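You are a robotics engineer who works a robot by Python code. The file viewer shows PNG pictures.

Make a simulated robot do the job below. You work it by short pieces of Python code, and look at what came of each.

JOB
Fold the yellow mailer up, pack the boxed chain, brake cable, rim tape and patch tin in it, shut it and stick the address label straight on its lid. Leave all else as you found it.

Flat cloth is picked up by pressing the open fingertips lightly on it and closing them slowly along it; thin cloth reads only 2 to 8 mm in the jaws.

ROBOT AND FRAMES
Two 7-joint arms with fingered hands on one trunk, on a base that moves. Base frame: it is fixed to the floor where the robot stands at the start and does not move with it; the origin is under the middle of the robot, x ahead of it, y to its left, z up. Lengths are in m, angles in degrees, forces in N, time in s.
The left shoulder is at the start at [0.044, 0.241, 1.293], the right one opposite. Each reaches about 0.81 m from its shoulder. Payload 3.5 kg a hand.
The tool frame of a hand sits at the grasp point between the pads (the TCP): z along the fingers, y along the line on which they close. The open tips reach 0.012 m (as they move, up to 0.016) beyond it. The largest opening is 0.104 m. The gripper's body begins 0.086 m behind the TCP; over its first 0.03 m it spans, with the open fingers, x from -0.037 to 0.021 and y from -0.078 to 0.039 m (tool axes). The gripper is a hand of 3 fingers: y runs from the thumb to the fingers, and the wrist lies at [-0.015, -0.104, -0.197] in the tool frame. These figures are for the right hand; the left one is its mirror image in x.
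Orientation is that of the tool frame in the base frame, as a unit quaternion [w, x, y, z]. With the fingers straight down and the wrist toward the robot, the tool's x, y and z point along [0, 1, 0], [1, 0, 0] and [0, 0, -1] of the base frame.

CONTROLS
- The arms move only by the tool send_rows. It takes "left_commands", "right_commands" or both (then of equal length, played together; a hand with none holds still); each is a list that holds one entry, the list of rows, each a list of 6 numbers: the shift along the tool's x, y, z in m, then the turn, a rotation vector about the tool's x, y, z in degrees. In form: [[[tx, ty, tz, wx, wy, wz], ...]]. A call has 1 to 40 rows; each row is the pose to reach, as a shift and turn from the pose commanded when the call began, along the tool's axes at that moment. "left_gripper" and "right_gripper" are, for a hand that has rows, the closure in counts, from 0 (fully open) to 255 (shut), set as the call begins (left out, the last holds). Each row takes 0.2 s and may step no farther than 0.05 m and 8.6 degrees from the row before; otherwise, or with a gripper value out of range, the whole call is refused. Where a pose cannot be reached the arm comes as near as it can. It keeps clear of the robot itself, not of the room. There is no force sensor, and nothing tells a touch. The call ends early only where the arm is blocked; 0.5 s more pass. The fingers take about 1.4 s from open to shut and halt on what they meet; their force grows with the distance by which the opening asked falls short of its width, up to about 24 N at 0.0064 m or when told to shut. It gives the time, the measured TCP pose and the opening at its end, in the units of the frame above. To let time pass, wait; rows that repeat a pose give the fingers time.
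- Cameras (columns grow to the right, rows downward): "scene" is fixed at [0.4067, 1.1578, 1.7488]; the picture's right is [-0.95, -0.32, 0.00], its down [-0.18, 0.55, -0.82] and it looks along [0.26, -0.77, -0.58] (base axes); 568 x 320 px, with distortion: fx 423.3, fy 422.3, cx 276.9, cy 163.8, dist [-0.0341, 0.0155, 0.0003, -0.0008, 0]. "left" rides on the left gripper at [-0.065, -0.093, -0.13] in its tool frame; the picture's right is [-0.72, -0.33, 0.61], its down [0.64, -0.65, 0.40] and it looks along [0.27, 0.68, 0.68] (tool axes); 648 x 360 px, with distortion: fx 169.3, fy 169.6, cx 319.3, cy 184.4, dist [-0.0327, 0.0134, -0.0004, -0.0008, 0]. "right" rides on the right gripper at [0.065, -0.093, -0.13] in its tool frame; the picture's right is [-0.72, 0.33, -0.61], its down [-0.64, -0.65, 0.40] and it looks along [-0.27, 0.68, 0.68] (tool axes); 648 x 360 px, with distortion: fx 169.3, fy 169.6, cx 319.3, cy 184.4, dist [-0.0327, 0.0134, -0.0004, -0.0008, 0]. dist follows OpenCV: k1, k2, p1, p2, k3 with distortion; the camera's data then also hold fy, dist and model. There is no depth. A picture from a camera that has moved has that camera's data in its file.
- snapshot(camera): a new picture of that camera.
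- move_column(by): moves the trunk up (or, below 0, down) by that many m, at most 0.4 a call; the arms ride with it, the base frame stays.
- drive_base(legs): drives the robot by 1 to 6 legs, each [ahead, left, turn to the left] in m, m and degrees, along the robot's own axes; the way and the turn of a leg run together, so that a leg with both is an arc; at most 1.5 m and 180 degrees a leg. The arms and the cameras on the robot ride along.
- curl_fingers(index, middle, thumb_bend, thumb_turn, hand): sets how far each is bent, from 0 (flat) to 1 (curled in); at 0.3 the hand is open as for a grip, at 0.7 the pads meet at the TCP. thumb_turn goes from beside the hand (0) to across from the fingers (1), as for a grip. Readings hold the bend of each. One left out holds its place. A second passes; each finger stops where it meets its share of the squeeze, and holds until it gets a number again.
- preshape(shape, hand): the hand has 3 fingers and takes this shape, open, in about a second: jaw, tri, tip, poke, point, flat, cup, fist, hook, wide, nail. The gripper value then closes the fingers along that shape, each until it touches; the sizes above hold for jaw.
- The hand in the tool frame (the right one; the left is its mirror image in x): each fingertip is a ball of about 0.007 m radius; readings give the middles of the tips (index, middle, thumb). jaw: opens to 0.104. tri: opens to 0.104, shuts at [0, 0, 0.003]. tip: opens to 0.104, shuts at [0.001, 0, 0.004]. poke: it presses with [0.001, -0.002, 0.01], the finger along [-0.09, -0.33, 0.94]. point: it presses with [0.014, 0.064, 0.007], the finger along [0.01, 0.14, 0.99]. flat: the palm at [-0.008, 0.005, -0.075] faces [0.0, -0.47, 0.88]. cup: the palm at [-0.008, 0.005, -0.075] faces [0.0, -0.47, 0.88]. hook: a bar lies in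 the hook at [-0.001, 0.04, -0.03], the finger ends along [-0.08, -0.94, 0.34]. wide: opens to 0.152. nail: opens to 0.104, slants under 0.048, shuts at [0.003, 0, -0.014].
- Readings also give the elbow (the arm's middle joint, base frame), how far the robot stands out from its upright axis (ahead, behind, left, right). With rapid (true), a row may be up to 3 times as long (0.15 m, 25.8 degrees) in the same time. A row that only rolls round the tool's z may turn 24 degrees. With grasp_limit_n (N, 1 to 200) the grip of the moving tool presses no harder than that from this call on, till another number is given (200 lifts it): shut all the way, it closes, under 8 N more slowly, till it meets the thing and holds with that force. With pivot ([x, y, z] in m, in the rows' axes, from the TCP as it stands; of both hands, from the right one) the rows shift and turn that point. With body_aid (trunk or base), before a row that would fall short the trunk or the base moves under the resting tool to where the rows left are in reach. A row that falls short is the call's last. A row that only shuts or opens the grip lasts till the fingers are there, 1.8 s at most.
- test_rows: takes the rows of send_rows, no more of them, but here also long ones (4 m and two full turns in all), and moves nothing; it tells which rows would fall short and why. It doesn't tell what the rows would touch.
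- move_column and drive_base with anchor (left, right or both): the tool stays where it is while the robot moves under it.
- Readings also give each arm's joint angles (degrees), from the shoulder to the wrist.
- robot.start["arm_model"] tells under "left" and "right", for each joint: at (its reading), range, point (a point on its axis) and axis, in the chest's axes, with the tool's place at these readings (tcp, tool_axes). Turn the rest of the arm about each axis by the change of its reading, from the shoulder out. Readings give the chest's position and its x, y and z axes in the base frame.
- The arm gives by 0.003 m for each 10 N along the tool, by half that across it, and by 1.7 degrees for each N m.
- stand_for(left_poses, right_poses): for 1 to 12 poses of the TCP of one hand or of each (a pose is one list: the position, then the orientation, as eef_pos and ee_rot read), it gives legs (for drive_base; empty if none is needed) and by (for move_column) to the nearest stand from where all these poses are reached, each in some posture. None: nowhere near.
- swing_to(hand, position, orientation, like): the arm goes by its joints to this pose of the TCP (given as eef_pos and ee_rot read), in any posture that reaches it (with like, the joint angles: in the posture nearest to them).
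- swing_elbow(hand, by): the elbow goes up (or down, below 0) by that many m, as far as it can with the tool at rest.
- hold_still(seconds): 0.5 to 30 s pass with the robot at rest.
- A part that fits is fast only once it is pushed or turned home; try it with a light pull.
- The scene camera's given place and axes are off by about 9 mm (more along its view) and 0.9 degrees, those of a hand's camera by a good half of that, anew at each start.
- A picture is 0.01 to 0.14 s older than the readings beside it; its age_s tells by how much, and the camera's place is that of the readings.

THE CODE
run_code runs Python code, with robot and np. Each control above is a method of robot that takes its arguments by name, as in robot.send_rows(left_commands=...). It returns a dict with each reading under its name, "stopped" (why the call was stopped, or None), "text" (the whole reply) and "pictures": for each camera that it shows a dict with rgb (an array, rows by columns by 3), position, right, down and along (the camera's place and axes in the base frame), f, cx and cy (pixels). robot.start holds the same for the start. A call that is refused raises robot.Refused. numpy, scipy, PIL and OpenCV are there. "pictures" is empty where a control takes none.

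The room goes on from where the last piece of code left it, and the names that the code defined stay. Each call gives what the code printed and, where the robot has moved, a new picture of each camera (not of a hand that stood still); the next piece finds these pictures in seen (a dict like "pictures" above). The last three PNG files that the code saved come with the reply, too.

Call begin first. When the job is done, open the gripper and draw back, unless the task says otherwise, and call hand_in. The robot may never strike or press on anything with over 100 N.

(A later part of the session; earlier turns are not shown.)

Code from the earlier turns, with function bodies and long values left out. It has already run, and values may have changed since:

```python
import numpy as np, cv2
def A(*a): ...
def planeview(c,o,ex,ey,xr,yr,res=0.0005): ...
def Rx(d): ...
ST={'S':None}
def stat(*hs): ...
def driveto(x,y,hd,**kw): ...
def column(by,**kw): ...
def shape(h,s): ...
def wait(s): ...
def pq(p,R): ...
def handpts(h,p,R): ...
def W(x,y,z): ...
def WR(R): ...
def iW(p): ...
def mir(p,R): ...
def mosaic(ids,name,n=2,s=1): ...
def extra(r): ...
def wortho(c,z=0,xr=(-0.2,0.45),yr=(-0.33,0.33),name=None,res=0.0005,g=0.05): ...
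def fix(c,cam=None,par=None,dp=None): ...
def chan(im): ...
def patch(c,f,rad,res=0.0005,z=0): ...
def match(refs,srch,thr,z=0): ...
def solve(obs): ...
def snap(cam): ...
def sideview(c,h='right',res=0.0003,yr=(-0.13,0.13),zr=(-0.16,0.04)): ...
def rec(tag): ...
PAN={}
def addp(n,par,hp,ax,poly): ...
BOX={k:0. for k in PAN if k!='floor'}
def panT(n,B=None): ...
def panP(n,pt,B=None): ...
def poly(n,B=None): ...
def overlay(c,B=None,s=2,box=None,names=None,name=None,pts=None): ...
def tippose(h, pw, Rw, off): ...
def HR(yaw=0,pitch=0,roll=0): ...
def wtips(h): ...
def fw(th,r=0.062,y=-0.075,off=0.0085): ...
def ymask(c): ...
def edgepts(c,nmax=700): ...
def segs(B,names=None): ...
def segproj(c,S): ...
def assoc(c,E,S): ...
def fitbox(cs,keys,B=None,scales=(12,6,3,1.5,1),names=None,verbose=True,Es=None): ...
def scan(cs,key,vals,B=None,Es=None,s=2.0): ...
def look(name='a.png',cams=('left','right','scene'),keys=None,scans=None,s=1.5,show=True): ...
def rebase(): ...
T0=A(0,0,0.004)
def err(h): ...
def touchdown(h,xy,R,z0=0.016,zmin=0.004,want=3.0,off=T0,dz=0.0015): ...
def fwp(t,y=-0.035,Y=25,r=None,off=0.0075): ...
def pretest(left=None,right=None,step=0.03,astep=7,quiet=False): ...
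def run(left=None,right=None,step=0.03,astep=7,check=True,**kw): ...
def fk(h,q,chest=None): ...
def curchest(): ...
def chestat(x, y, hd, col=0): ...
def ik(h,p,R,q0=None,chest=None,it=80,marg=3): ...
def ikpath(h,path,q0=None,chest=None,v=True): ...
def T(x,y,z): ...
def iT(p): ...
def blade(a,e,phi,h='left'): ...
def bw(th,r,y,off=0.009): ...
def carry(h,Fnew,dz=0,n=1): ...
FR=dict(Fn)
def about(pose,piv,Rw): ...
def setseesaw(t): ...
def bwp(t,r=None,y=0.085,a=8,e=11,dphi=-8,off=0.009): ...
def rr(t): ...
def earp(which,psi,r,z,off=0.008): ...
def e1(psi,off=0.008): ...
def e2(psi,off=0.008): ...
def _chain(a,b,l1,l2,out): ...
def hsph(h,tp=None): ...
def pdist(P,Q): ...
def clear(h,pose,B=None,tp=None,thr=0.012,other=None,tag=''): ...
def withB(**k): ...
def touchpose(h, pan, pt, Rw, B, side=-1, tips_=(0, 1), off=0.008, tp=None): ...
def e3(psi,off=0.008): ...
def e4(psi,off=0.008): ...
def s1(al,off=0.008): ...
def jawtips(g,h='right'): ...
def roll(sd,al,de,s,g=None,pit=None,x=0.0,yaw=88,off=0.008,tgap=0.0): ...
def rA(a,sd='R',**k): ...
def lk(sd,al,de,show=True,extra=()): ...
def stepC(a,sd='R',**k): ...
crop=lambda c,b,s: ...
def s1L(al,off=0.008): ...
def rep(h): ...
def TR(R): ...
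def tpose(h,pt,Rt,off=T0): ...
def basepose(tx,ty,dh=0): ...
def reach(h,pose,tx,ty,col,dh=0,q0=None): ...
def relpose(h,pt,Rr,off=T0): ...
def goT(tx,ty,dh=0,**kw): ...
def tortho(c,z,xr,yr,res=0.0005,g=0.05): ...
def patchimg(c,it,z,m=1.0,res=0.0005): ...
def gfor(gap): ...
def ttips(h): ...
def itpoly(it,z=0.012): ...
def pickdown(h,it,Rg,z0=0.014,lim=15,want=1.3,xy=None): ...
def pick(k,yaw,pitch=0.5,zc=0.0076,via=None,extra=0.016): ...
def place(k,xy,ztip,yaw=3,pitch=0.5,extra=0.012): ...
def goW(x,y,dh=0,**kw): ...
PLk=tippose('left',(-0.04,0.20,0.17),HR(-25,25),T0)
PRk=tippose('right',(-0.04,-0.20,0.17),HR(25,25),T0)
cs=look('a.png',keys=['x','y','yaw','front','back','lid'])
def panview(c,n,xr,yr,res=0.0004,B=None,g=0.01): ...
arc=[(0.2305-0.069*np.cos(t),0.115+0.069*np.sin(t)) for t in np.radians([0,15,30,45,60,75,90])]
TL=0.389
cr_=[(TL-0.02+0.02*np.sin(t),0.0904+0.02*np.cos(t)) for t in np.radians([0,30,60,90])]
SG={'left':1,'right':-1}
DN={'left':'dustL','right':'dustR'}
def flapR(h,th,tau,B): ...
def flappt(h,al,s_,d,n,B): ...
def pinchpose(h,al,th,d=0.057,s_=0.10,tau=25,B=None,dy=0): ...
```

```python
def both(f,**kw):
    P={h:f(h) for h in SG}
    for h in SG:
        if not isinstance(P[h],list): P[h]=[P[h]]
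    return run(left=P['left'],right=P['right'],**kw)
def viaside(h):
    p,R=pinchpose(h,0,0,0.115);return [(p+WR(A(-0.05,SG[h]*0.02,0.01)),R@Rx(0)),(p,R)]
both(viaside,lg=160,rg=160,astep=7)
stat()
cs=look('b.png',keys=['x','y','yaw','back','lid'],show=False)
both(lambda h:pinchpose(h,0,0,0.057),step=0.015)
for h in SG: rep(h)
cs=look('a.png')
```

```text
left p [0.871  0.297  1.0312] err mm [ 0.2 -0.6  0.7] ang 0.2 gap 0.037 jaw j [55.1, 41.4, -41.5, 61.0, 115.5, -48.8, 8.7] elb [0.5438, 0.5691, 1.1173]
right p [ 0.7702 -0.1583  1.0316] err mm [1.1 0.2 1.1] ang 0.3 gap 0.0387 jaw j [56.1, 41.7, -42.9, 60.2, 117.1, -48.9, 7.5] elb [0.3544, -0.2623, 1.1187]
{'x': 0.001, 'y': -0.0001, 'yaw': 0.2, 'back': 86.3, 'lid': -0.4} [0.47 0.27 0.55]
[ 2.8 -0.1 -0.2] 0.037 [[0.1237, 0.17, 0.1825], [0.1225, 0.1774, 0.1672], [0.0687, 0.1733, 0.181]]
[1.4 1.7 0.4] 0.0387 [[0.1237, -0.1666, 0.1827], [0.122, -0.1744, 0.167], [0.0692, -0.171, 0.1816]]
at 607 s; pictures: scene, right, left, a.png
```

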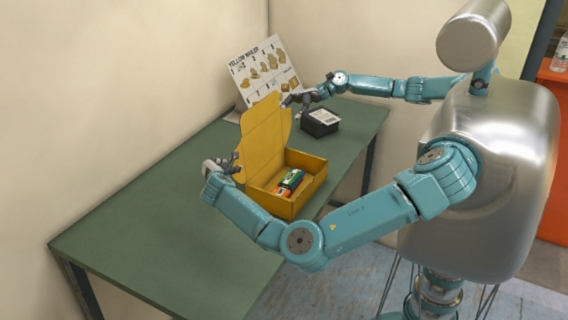

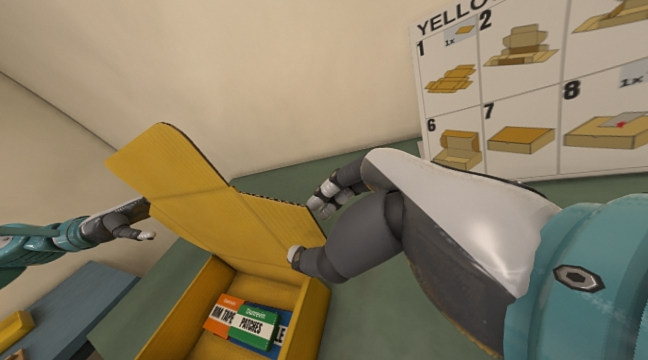

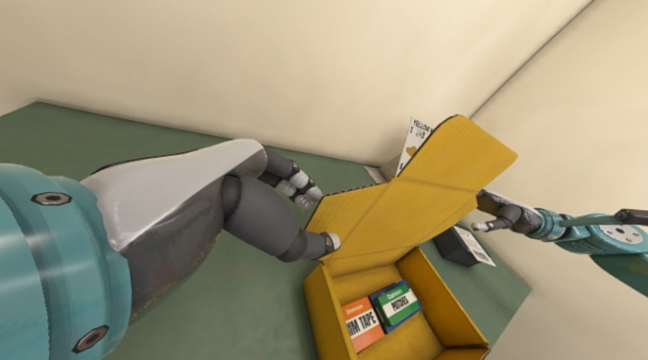

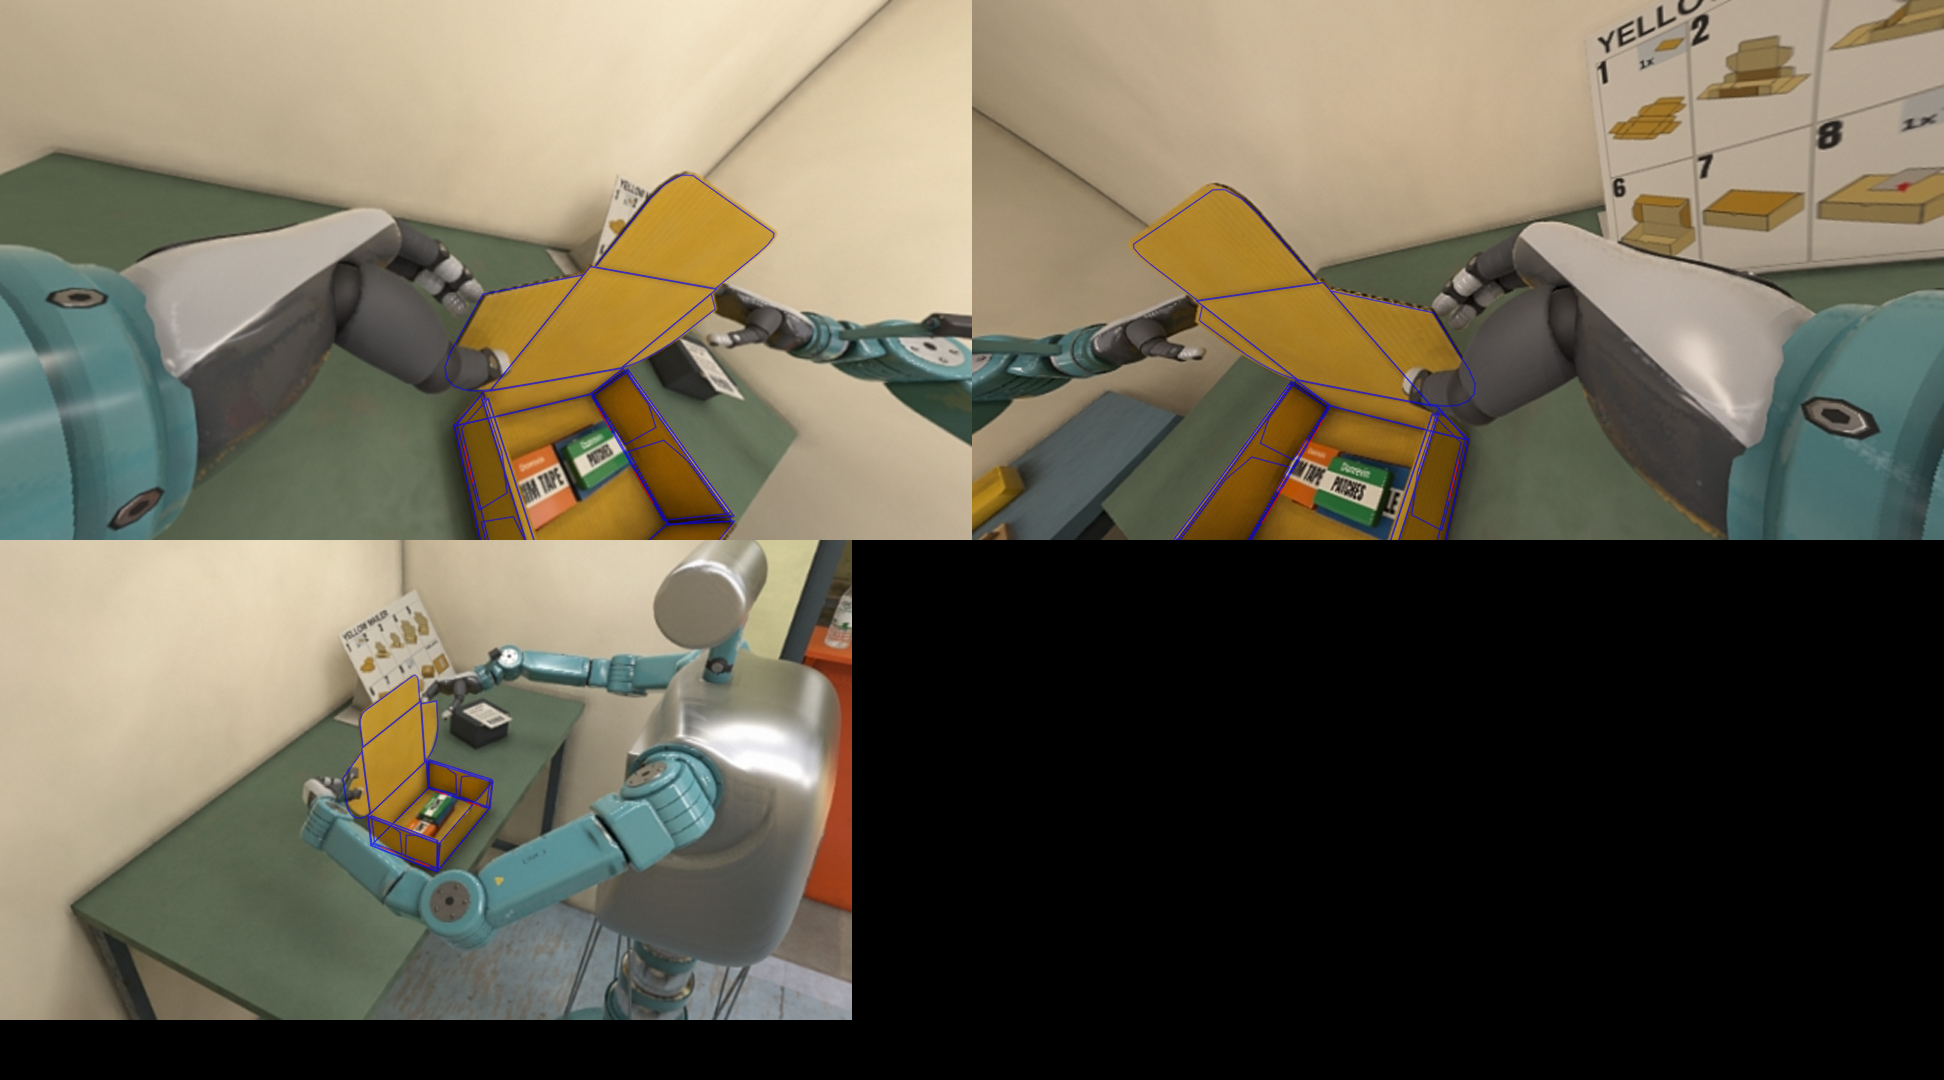

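```python
DP=0.054
both(lambda h:pinchpose(h,0,0,DP),step=0.015)
run(left=[(None,None)],right=[(None,None)],lg=255,rg=255,grasp_limit_n=14);wait(1.2)
for h in SG: rep(h)
B0=dict(BOX)
both(lambda h:[pinchpose(h,a,a*0.9,DP,B=B0,dy=0.0015*min(1,a/10)) for a in (5,10,15,20,25,30)],step=0.006,astep=4)
for h in SG: rep(h)
BOX.update(dustL=30,dustR=30)
cs=look('a.png',keys=['x','y','yaw','lid','dustL','dustR'])
```

```text
[ 0.9 -0.7  0.3] 0.0 [[0.0993, 0.1663, 0.1839], [0.0993, 0.1729, 0.1687], [0.0868, 0.1692, 0.1805]]
[1.5 1.6 2.5] 0.0 [[0.0988, -0.1643, 0.1874], [0.0995, -0.1731, 0.1712], [0.0864, -0.168, 0.1828]]
[0.3 3.  0.2] 0.0 [[0.0724, 0.1631, 0.1856], [0.0692, 0.1697, 0.1707], [0.0591, 0.1613, 0.1814]]
[ 1.1 -1.6  2. ] 0.0 [[0.0714, -0.1622, 0.1851], [0.0691, -0.1685, 0.1728], [0.0593, -0.1588, 0.1819]]
{'x': -0.0022, 'y': 0.0003, 'yaw': -0.2, 'lid': 1.7, 'dustL': 25.6, 'dustR': 25.5} [0.39 0.17 0.43]
at 615 s; pictures: scene, right, left, a.png
```

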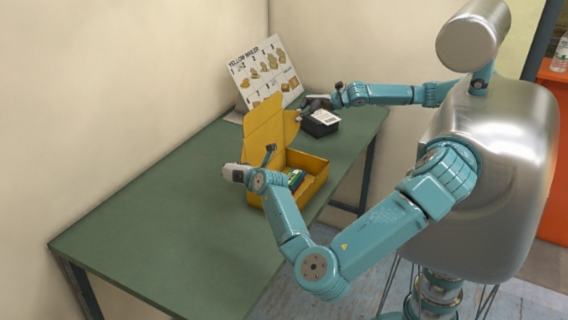

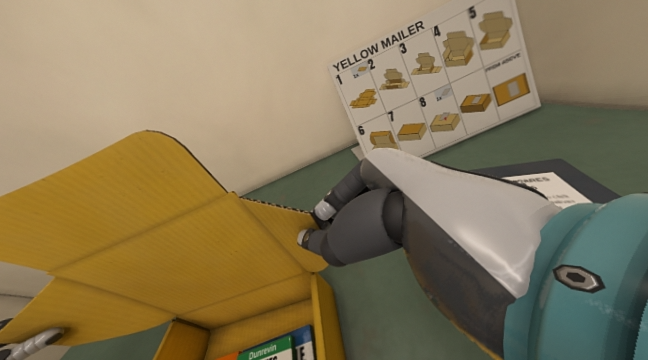

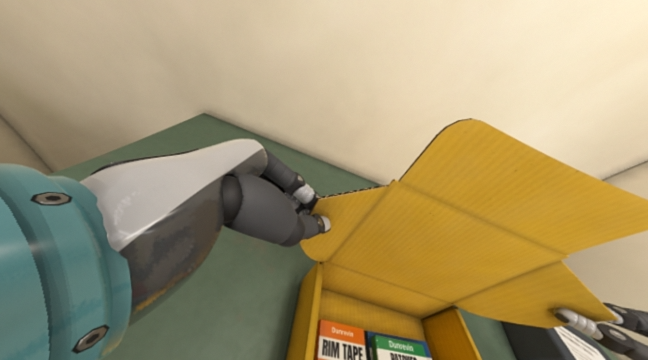

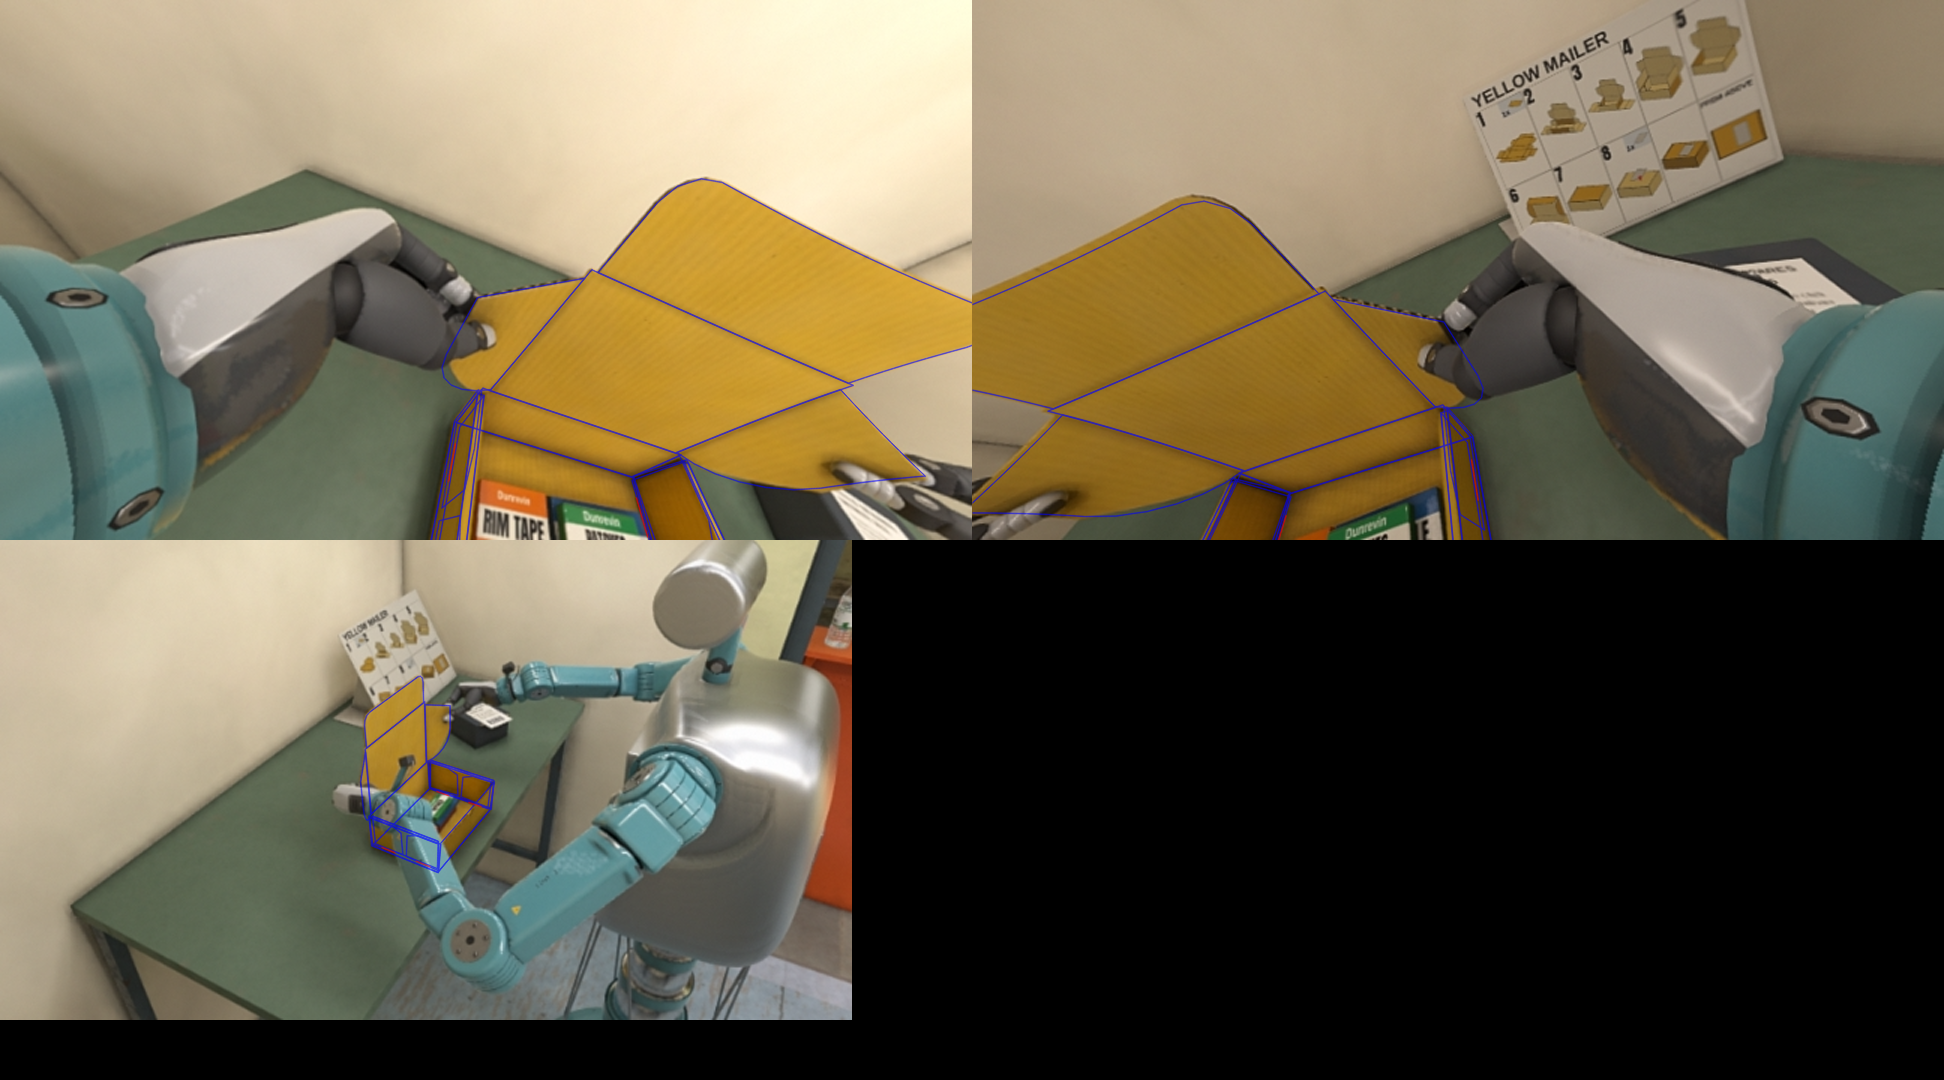

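```python
seq=[(40,35),(50,43),(60,50),(72,56)]
P={h:pinchpose(h,72,56,DP,B=B0,dy=0.0015) for h in SG}
clear('left',P['left'],withB(dustL=70,dustR=70),other=P['right'])
both(lambda h:[pinchpose(h,a,t,DP,B=B0,dy=0.0015) for a,t in seq],step=0.006,astep=4)
for h in SG: rep(h)
BOX.update(dustL=68,dustR=68)
cs=look('a.png',keys=['x','y','yaw','lid','dustL','dustR'])
```

```text
indT-dustL -6, midT-dustL -4, thT-dustL 1, ind2-dustL 1, th2-dustL 3, mid2-dustL 6
[-0.1  1.6  0.3] 0.0 [[0.0481, 0.1349, 0.1885], [0.0398, 0.1385, 0.1738], [0.038, 0.1254, 0.1846]]
[ 0.3 -1.4  2.1] 0.0 [[0.0496, -0.1334, 0.1903], [0.0393, -0.1368, 0.1751], [0.0389, -0.1236, 0.1879]]
{'x': 0.0007, 'y': 0.0007, 'yaw': 0.4, 'lid': -1.4, 'dustL': 74.1, 'dustR': 74.5} [0.29 0.25 0.44]
at 617 s; pictures: scene, right, left, a.png
```

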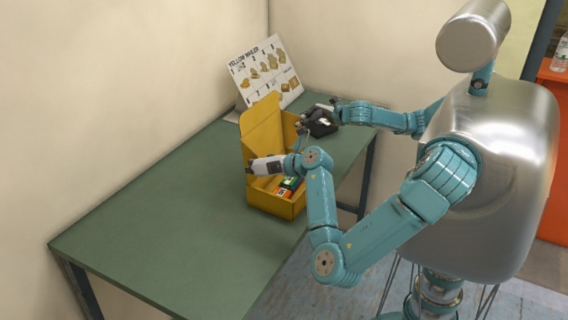

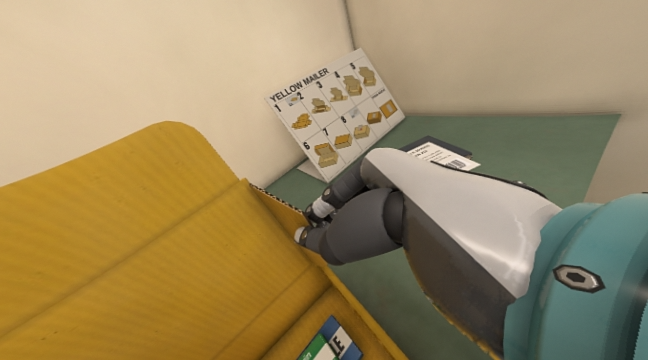

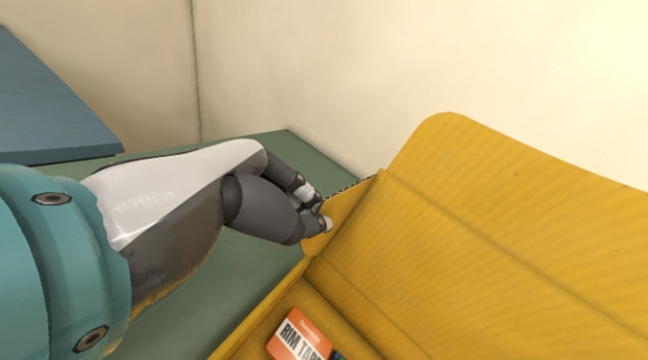

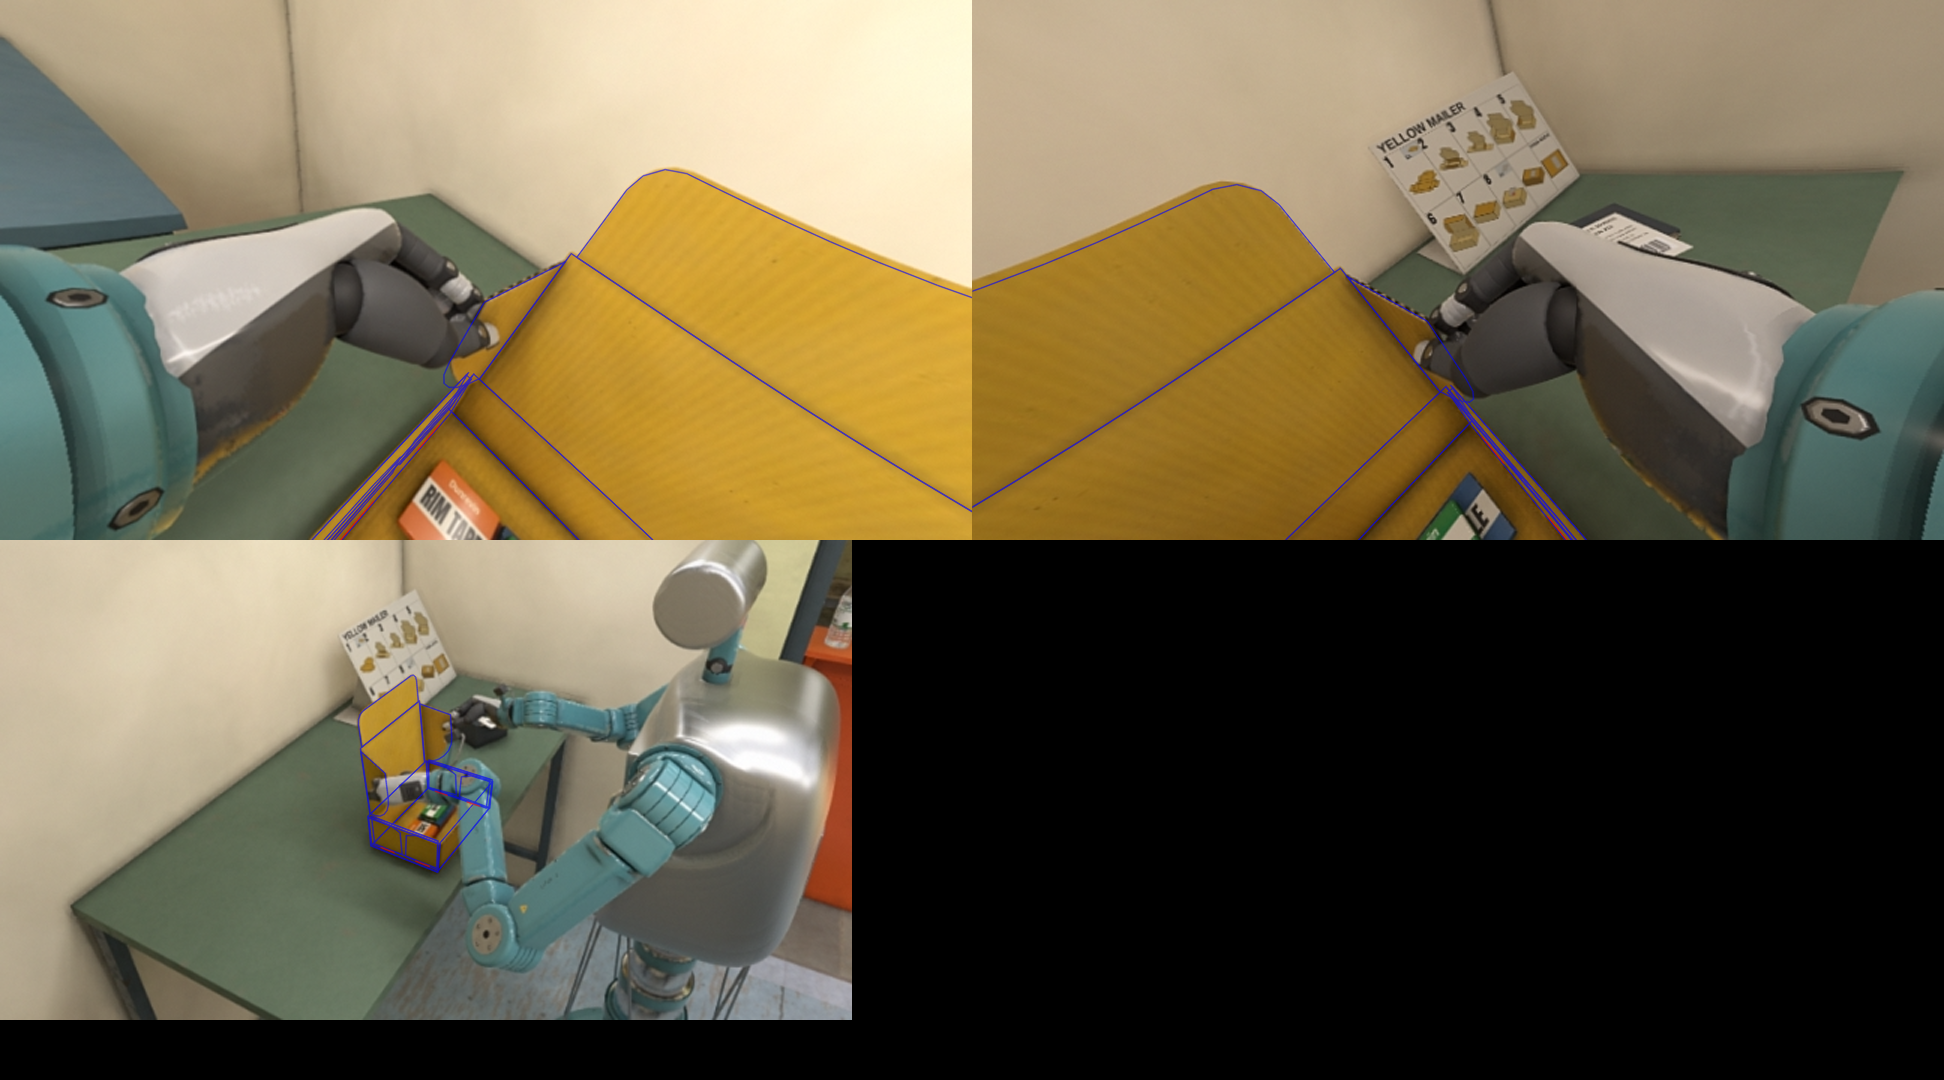

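```python
both(lambda h:[pinchpose(h,a,t,DP,B=B0,dy=0.0) for a,t in [(60,50),(45,40)]],step=0.008,astep=5)
run(left=[(None,None)],right=[(None,None)],lg=170,rg=170,hold=3)
both(lambda h:[pinchpose(h,45,40,0.10,B=B0),pinchpose(h,35,15,0.13,B=B0)],step=0.02)
shape('left','poke');shape('right','poke')
for h in SG: print(h,ST['S'][h+'_fingertips'],ST['S'][h+'_bend']);rep(h)
BOX.update(dustL=42,dustR=42)
cs=look('a.png',keys=['x','y','yaw','back','lid','dustL','dustR'])
```

```text
left [[-0.0031, 0.0008, 0.0027], [0.0094, -0.004, -0.0463], [-0.0058, -0.0034, -0.0411]] [0.71, 0.93, 1.0, 1.0]
[ 0.3 -1.   0.4] 0.0002 [[0.0208, 0.2206, 0.1879], [0.0039, 0.2673, 0.1982], [0.0082, 0.2568, 0.2096]]
right [[0.0018, 0.0073, 0.0054], [-0.0085, -0.0041, -0.0414], [0.0102, -0.0002, -0.0388]] [0.65, 0.9, 1.0, 0.95]
[-0.4  0.9  0.7] 0.0 [[0.0283, -0.2205, 0.1854], [0.006, -0.2627, 0.1974], [0.0134, -0.2538, 0.2128]]
{'x': -0.0026, 'y': 0.0009, 'yaw': 0.2, 'back': 84.3, 'lid': 2.1, 'dustL': 44.0, 'dustR': 44.4} [0.41 0.32 0.45]
at 627 s; pictures: scene, right, left, a.png
```

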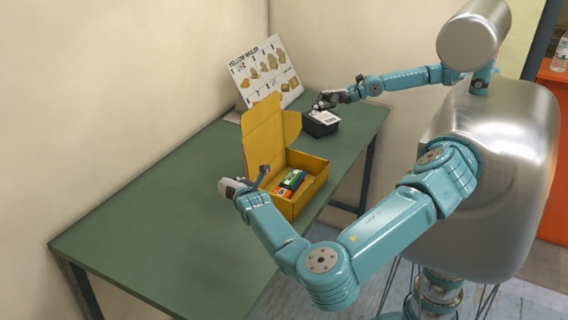

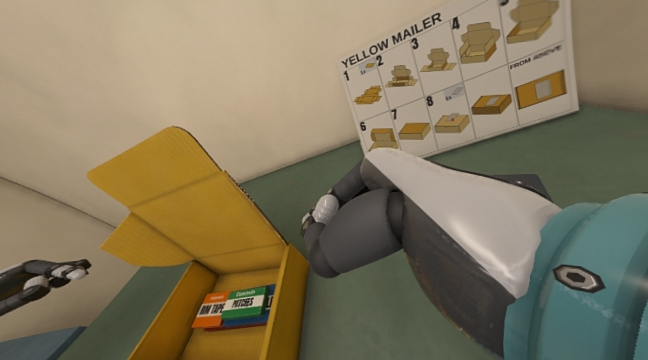

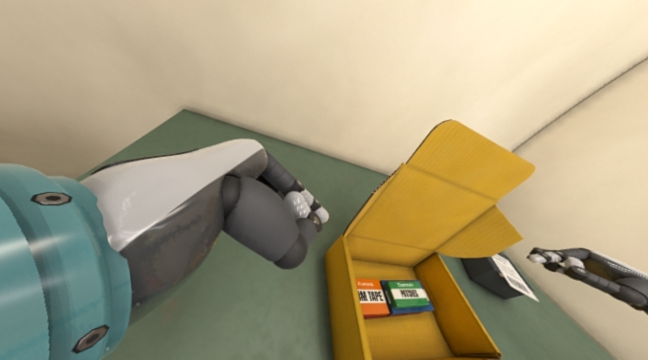

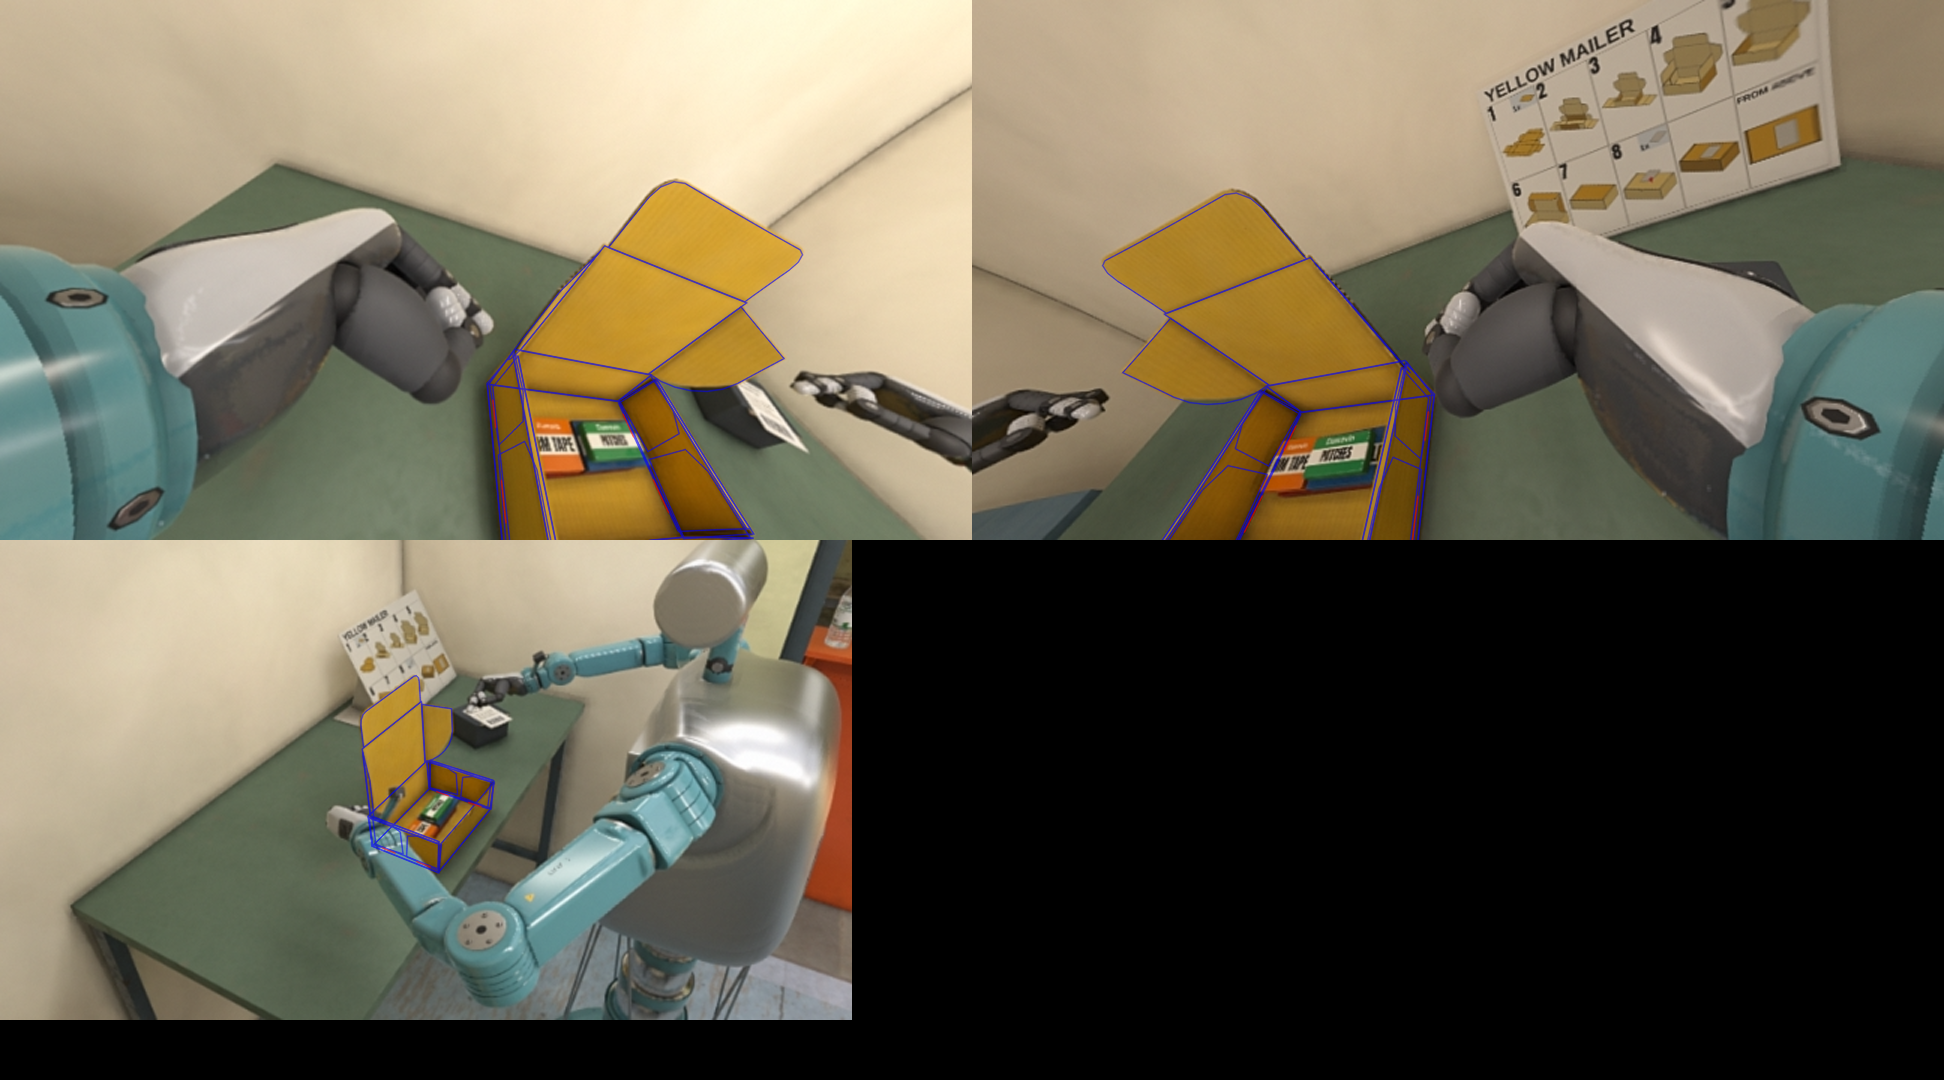

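```python
wait(0.8)
for h in SG: print(h,ST['S'][h+'_fingertips'],ST['S'][h+'_bend'])
BOX.update(x=-0.001,y=0.0007,yaw=0.2,back=85,lid=0.8)
B0=dict(BOX)
TK={h:np.array(ST['S'][h+'_fingertips'][0]) for h in SG}
RK={h:flapR(h,5,25,B0) for h in SG}
def pokepose(h,al,d,n=-0.007,B=None,s_=0.112,R=None):
    R=RK[h] if R is None else R
    return flappt(h,al,s_,d,n,B or B0)-R@TK[h],R
for al,d in ((44,0.060),(93,0.054)):
    P={h:pokepose(h,al,d) for h in SG};clear('left',P['left'],withB(dustL=al,dustR=al),other=P['right'])
both(lambda h:[pokepose(h,44,0.075,-0.04),pokepose(h,44,0.060,-0.016)],step=0.02)
both(lambda h:[pokepose(h,a,0.060-(a-44)*0.00012) for a in (44,50,57,64,71,78,85,92)],step=0.006)
for h in SG: rep(h)
BOX.update(dustL=90,dustR=90)
cs=look('a.png',keys=['x','y','yaw','lid','dustL','dustR'])
```

```text
left [[-0.0031, 0.0008, 0.0027], [0.0094, -0.004, -0.0463], [-0.0058, -0.0034, -0.0411]] [0.71, 0.93, 1.0, 1.0]
right [[0.0021, -0.0009, 0.0025], [-0.0088, -0.0046, -0.047], [0.0061, -0.0028, -0.0407]] [0.72, 0.93, 1.0, 1.0]
 indT-dustL -2, ind2-dustL 8
 indT-dustL -1, ind2-dustL 6
[-0.5  0.1  1.7] 0.0002 [[0.0402, 0.1211, 0.1963], [0.0316, 0.1702, 0.2062], [0.0341, 0.1591, 0.2177]]
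[0.  1.  0.2] 0.0 [[0.0435, -0.1175, 0.1942], [0.0344, -0.1672, 0.2065], [0.038, -0.1554, 0.217]]
{'x': -0.0036, 'y': 0.0018, 'yaw': 0.2, 'lid': 2.2, 'dustL': 95.5, 'dustR': 93.7} [0.37 0.22 0.41]
at 633 s; pictures: scene, right, left, a.png
```

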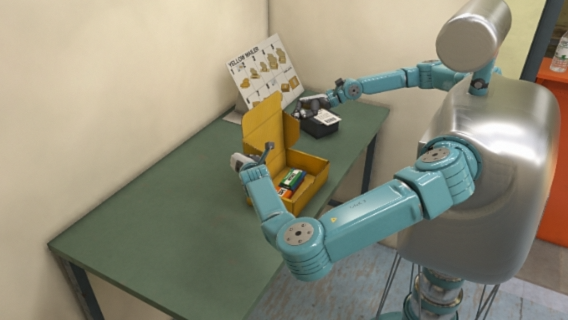

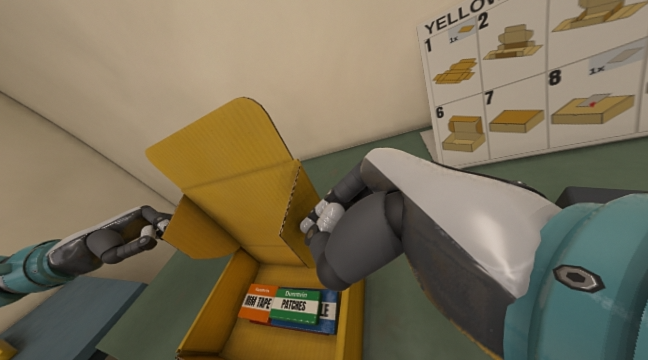

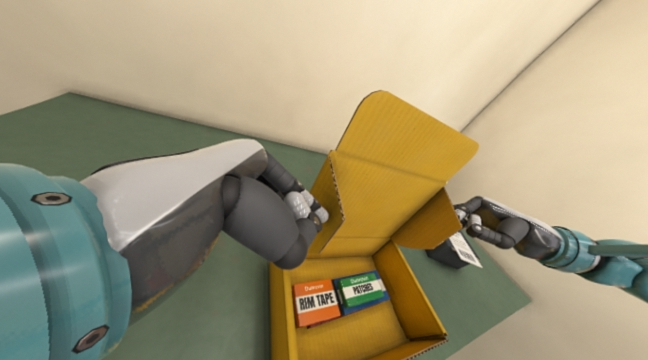

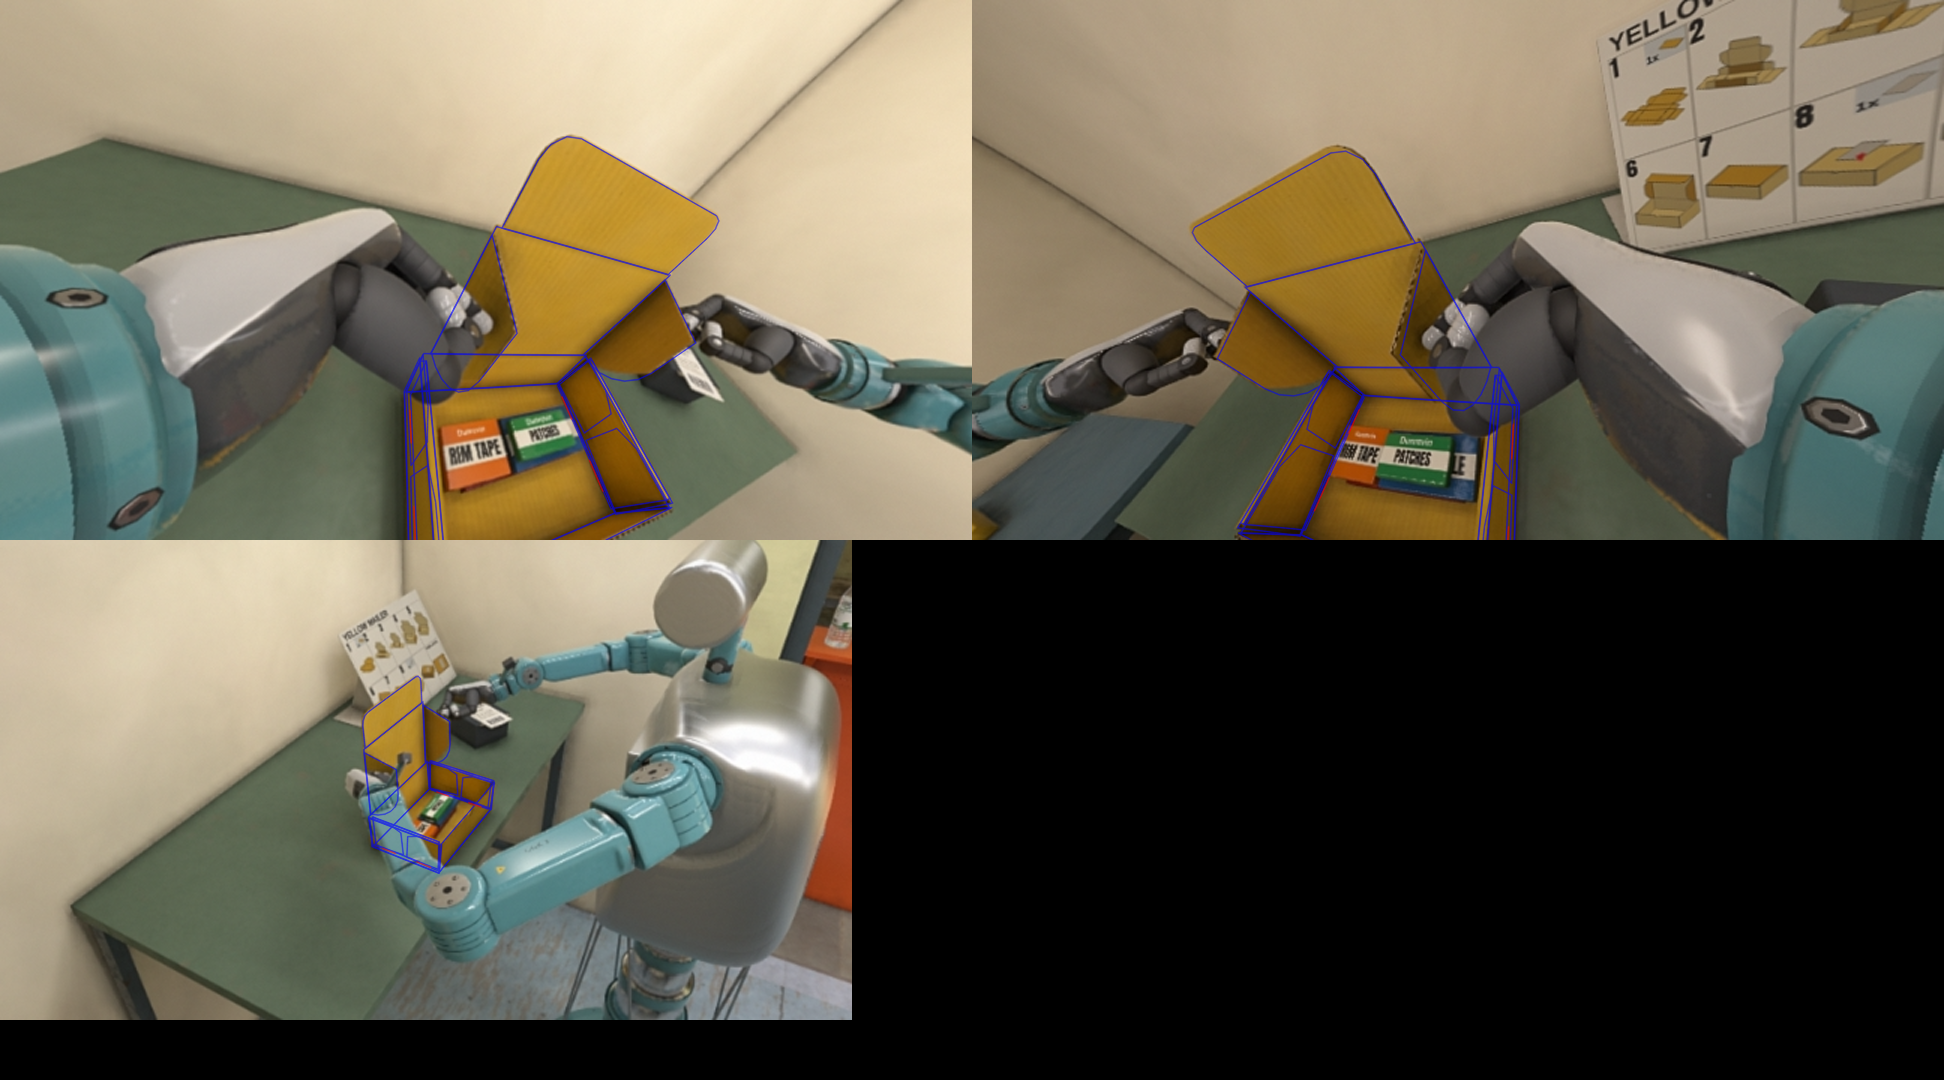

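```python
def Bl(tot,**k):
    # tot: lid's direction from the flat (back+lid)
    b=dict(B0);bk=min(90,85+(tot-85.8)*0.25);b.update(back=bk,lid=tot-bk,**k);return b
dK=0.060-48*0.00012
both(lambda h:[pokepose(h,92,dK,B=Bl(t),s_=0.112-0.002*min(1,(t-86)/20)) for t in (90,95,100,105,110,115)],step=0.006)
for h in SG: rep(h)
BOX.update(back=90,lid=25)
cs=look('a.png',keys=['x','y','yaw','back','lid','dustL','dustR'])
```

```text
[-0.1 -0.5  0.4] 0.0002 [[-0.0186, 0.1202, 0.1565], [-0.0244, 0.1693, 0.1663], [-0.0223, 0.1573, 0.1774]]
[ 1.5  1.5 -0.3] 0.0 [[-0.0114, -0.1174, 0.157], [-0.0206, -0.1669, 0.1674], [-0.0188, -0.1553, 0.1787]]
{'x': -0.0038, 'y': 0.0004, 'yaw': -0.5, 'back': 76.4, 'lid': 27.4, 'dustL': 116.0, 'dustR': 84.4} [0.27 0.16 0.31]
at 636 s; pictures: scene, right, left, a.png
```

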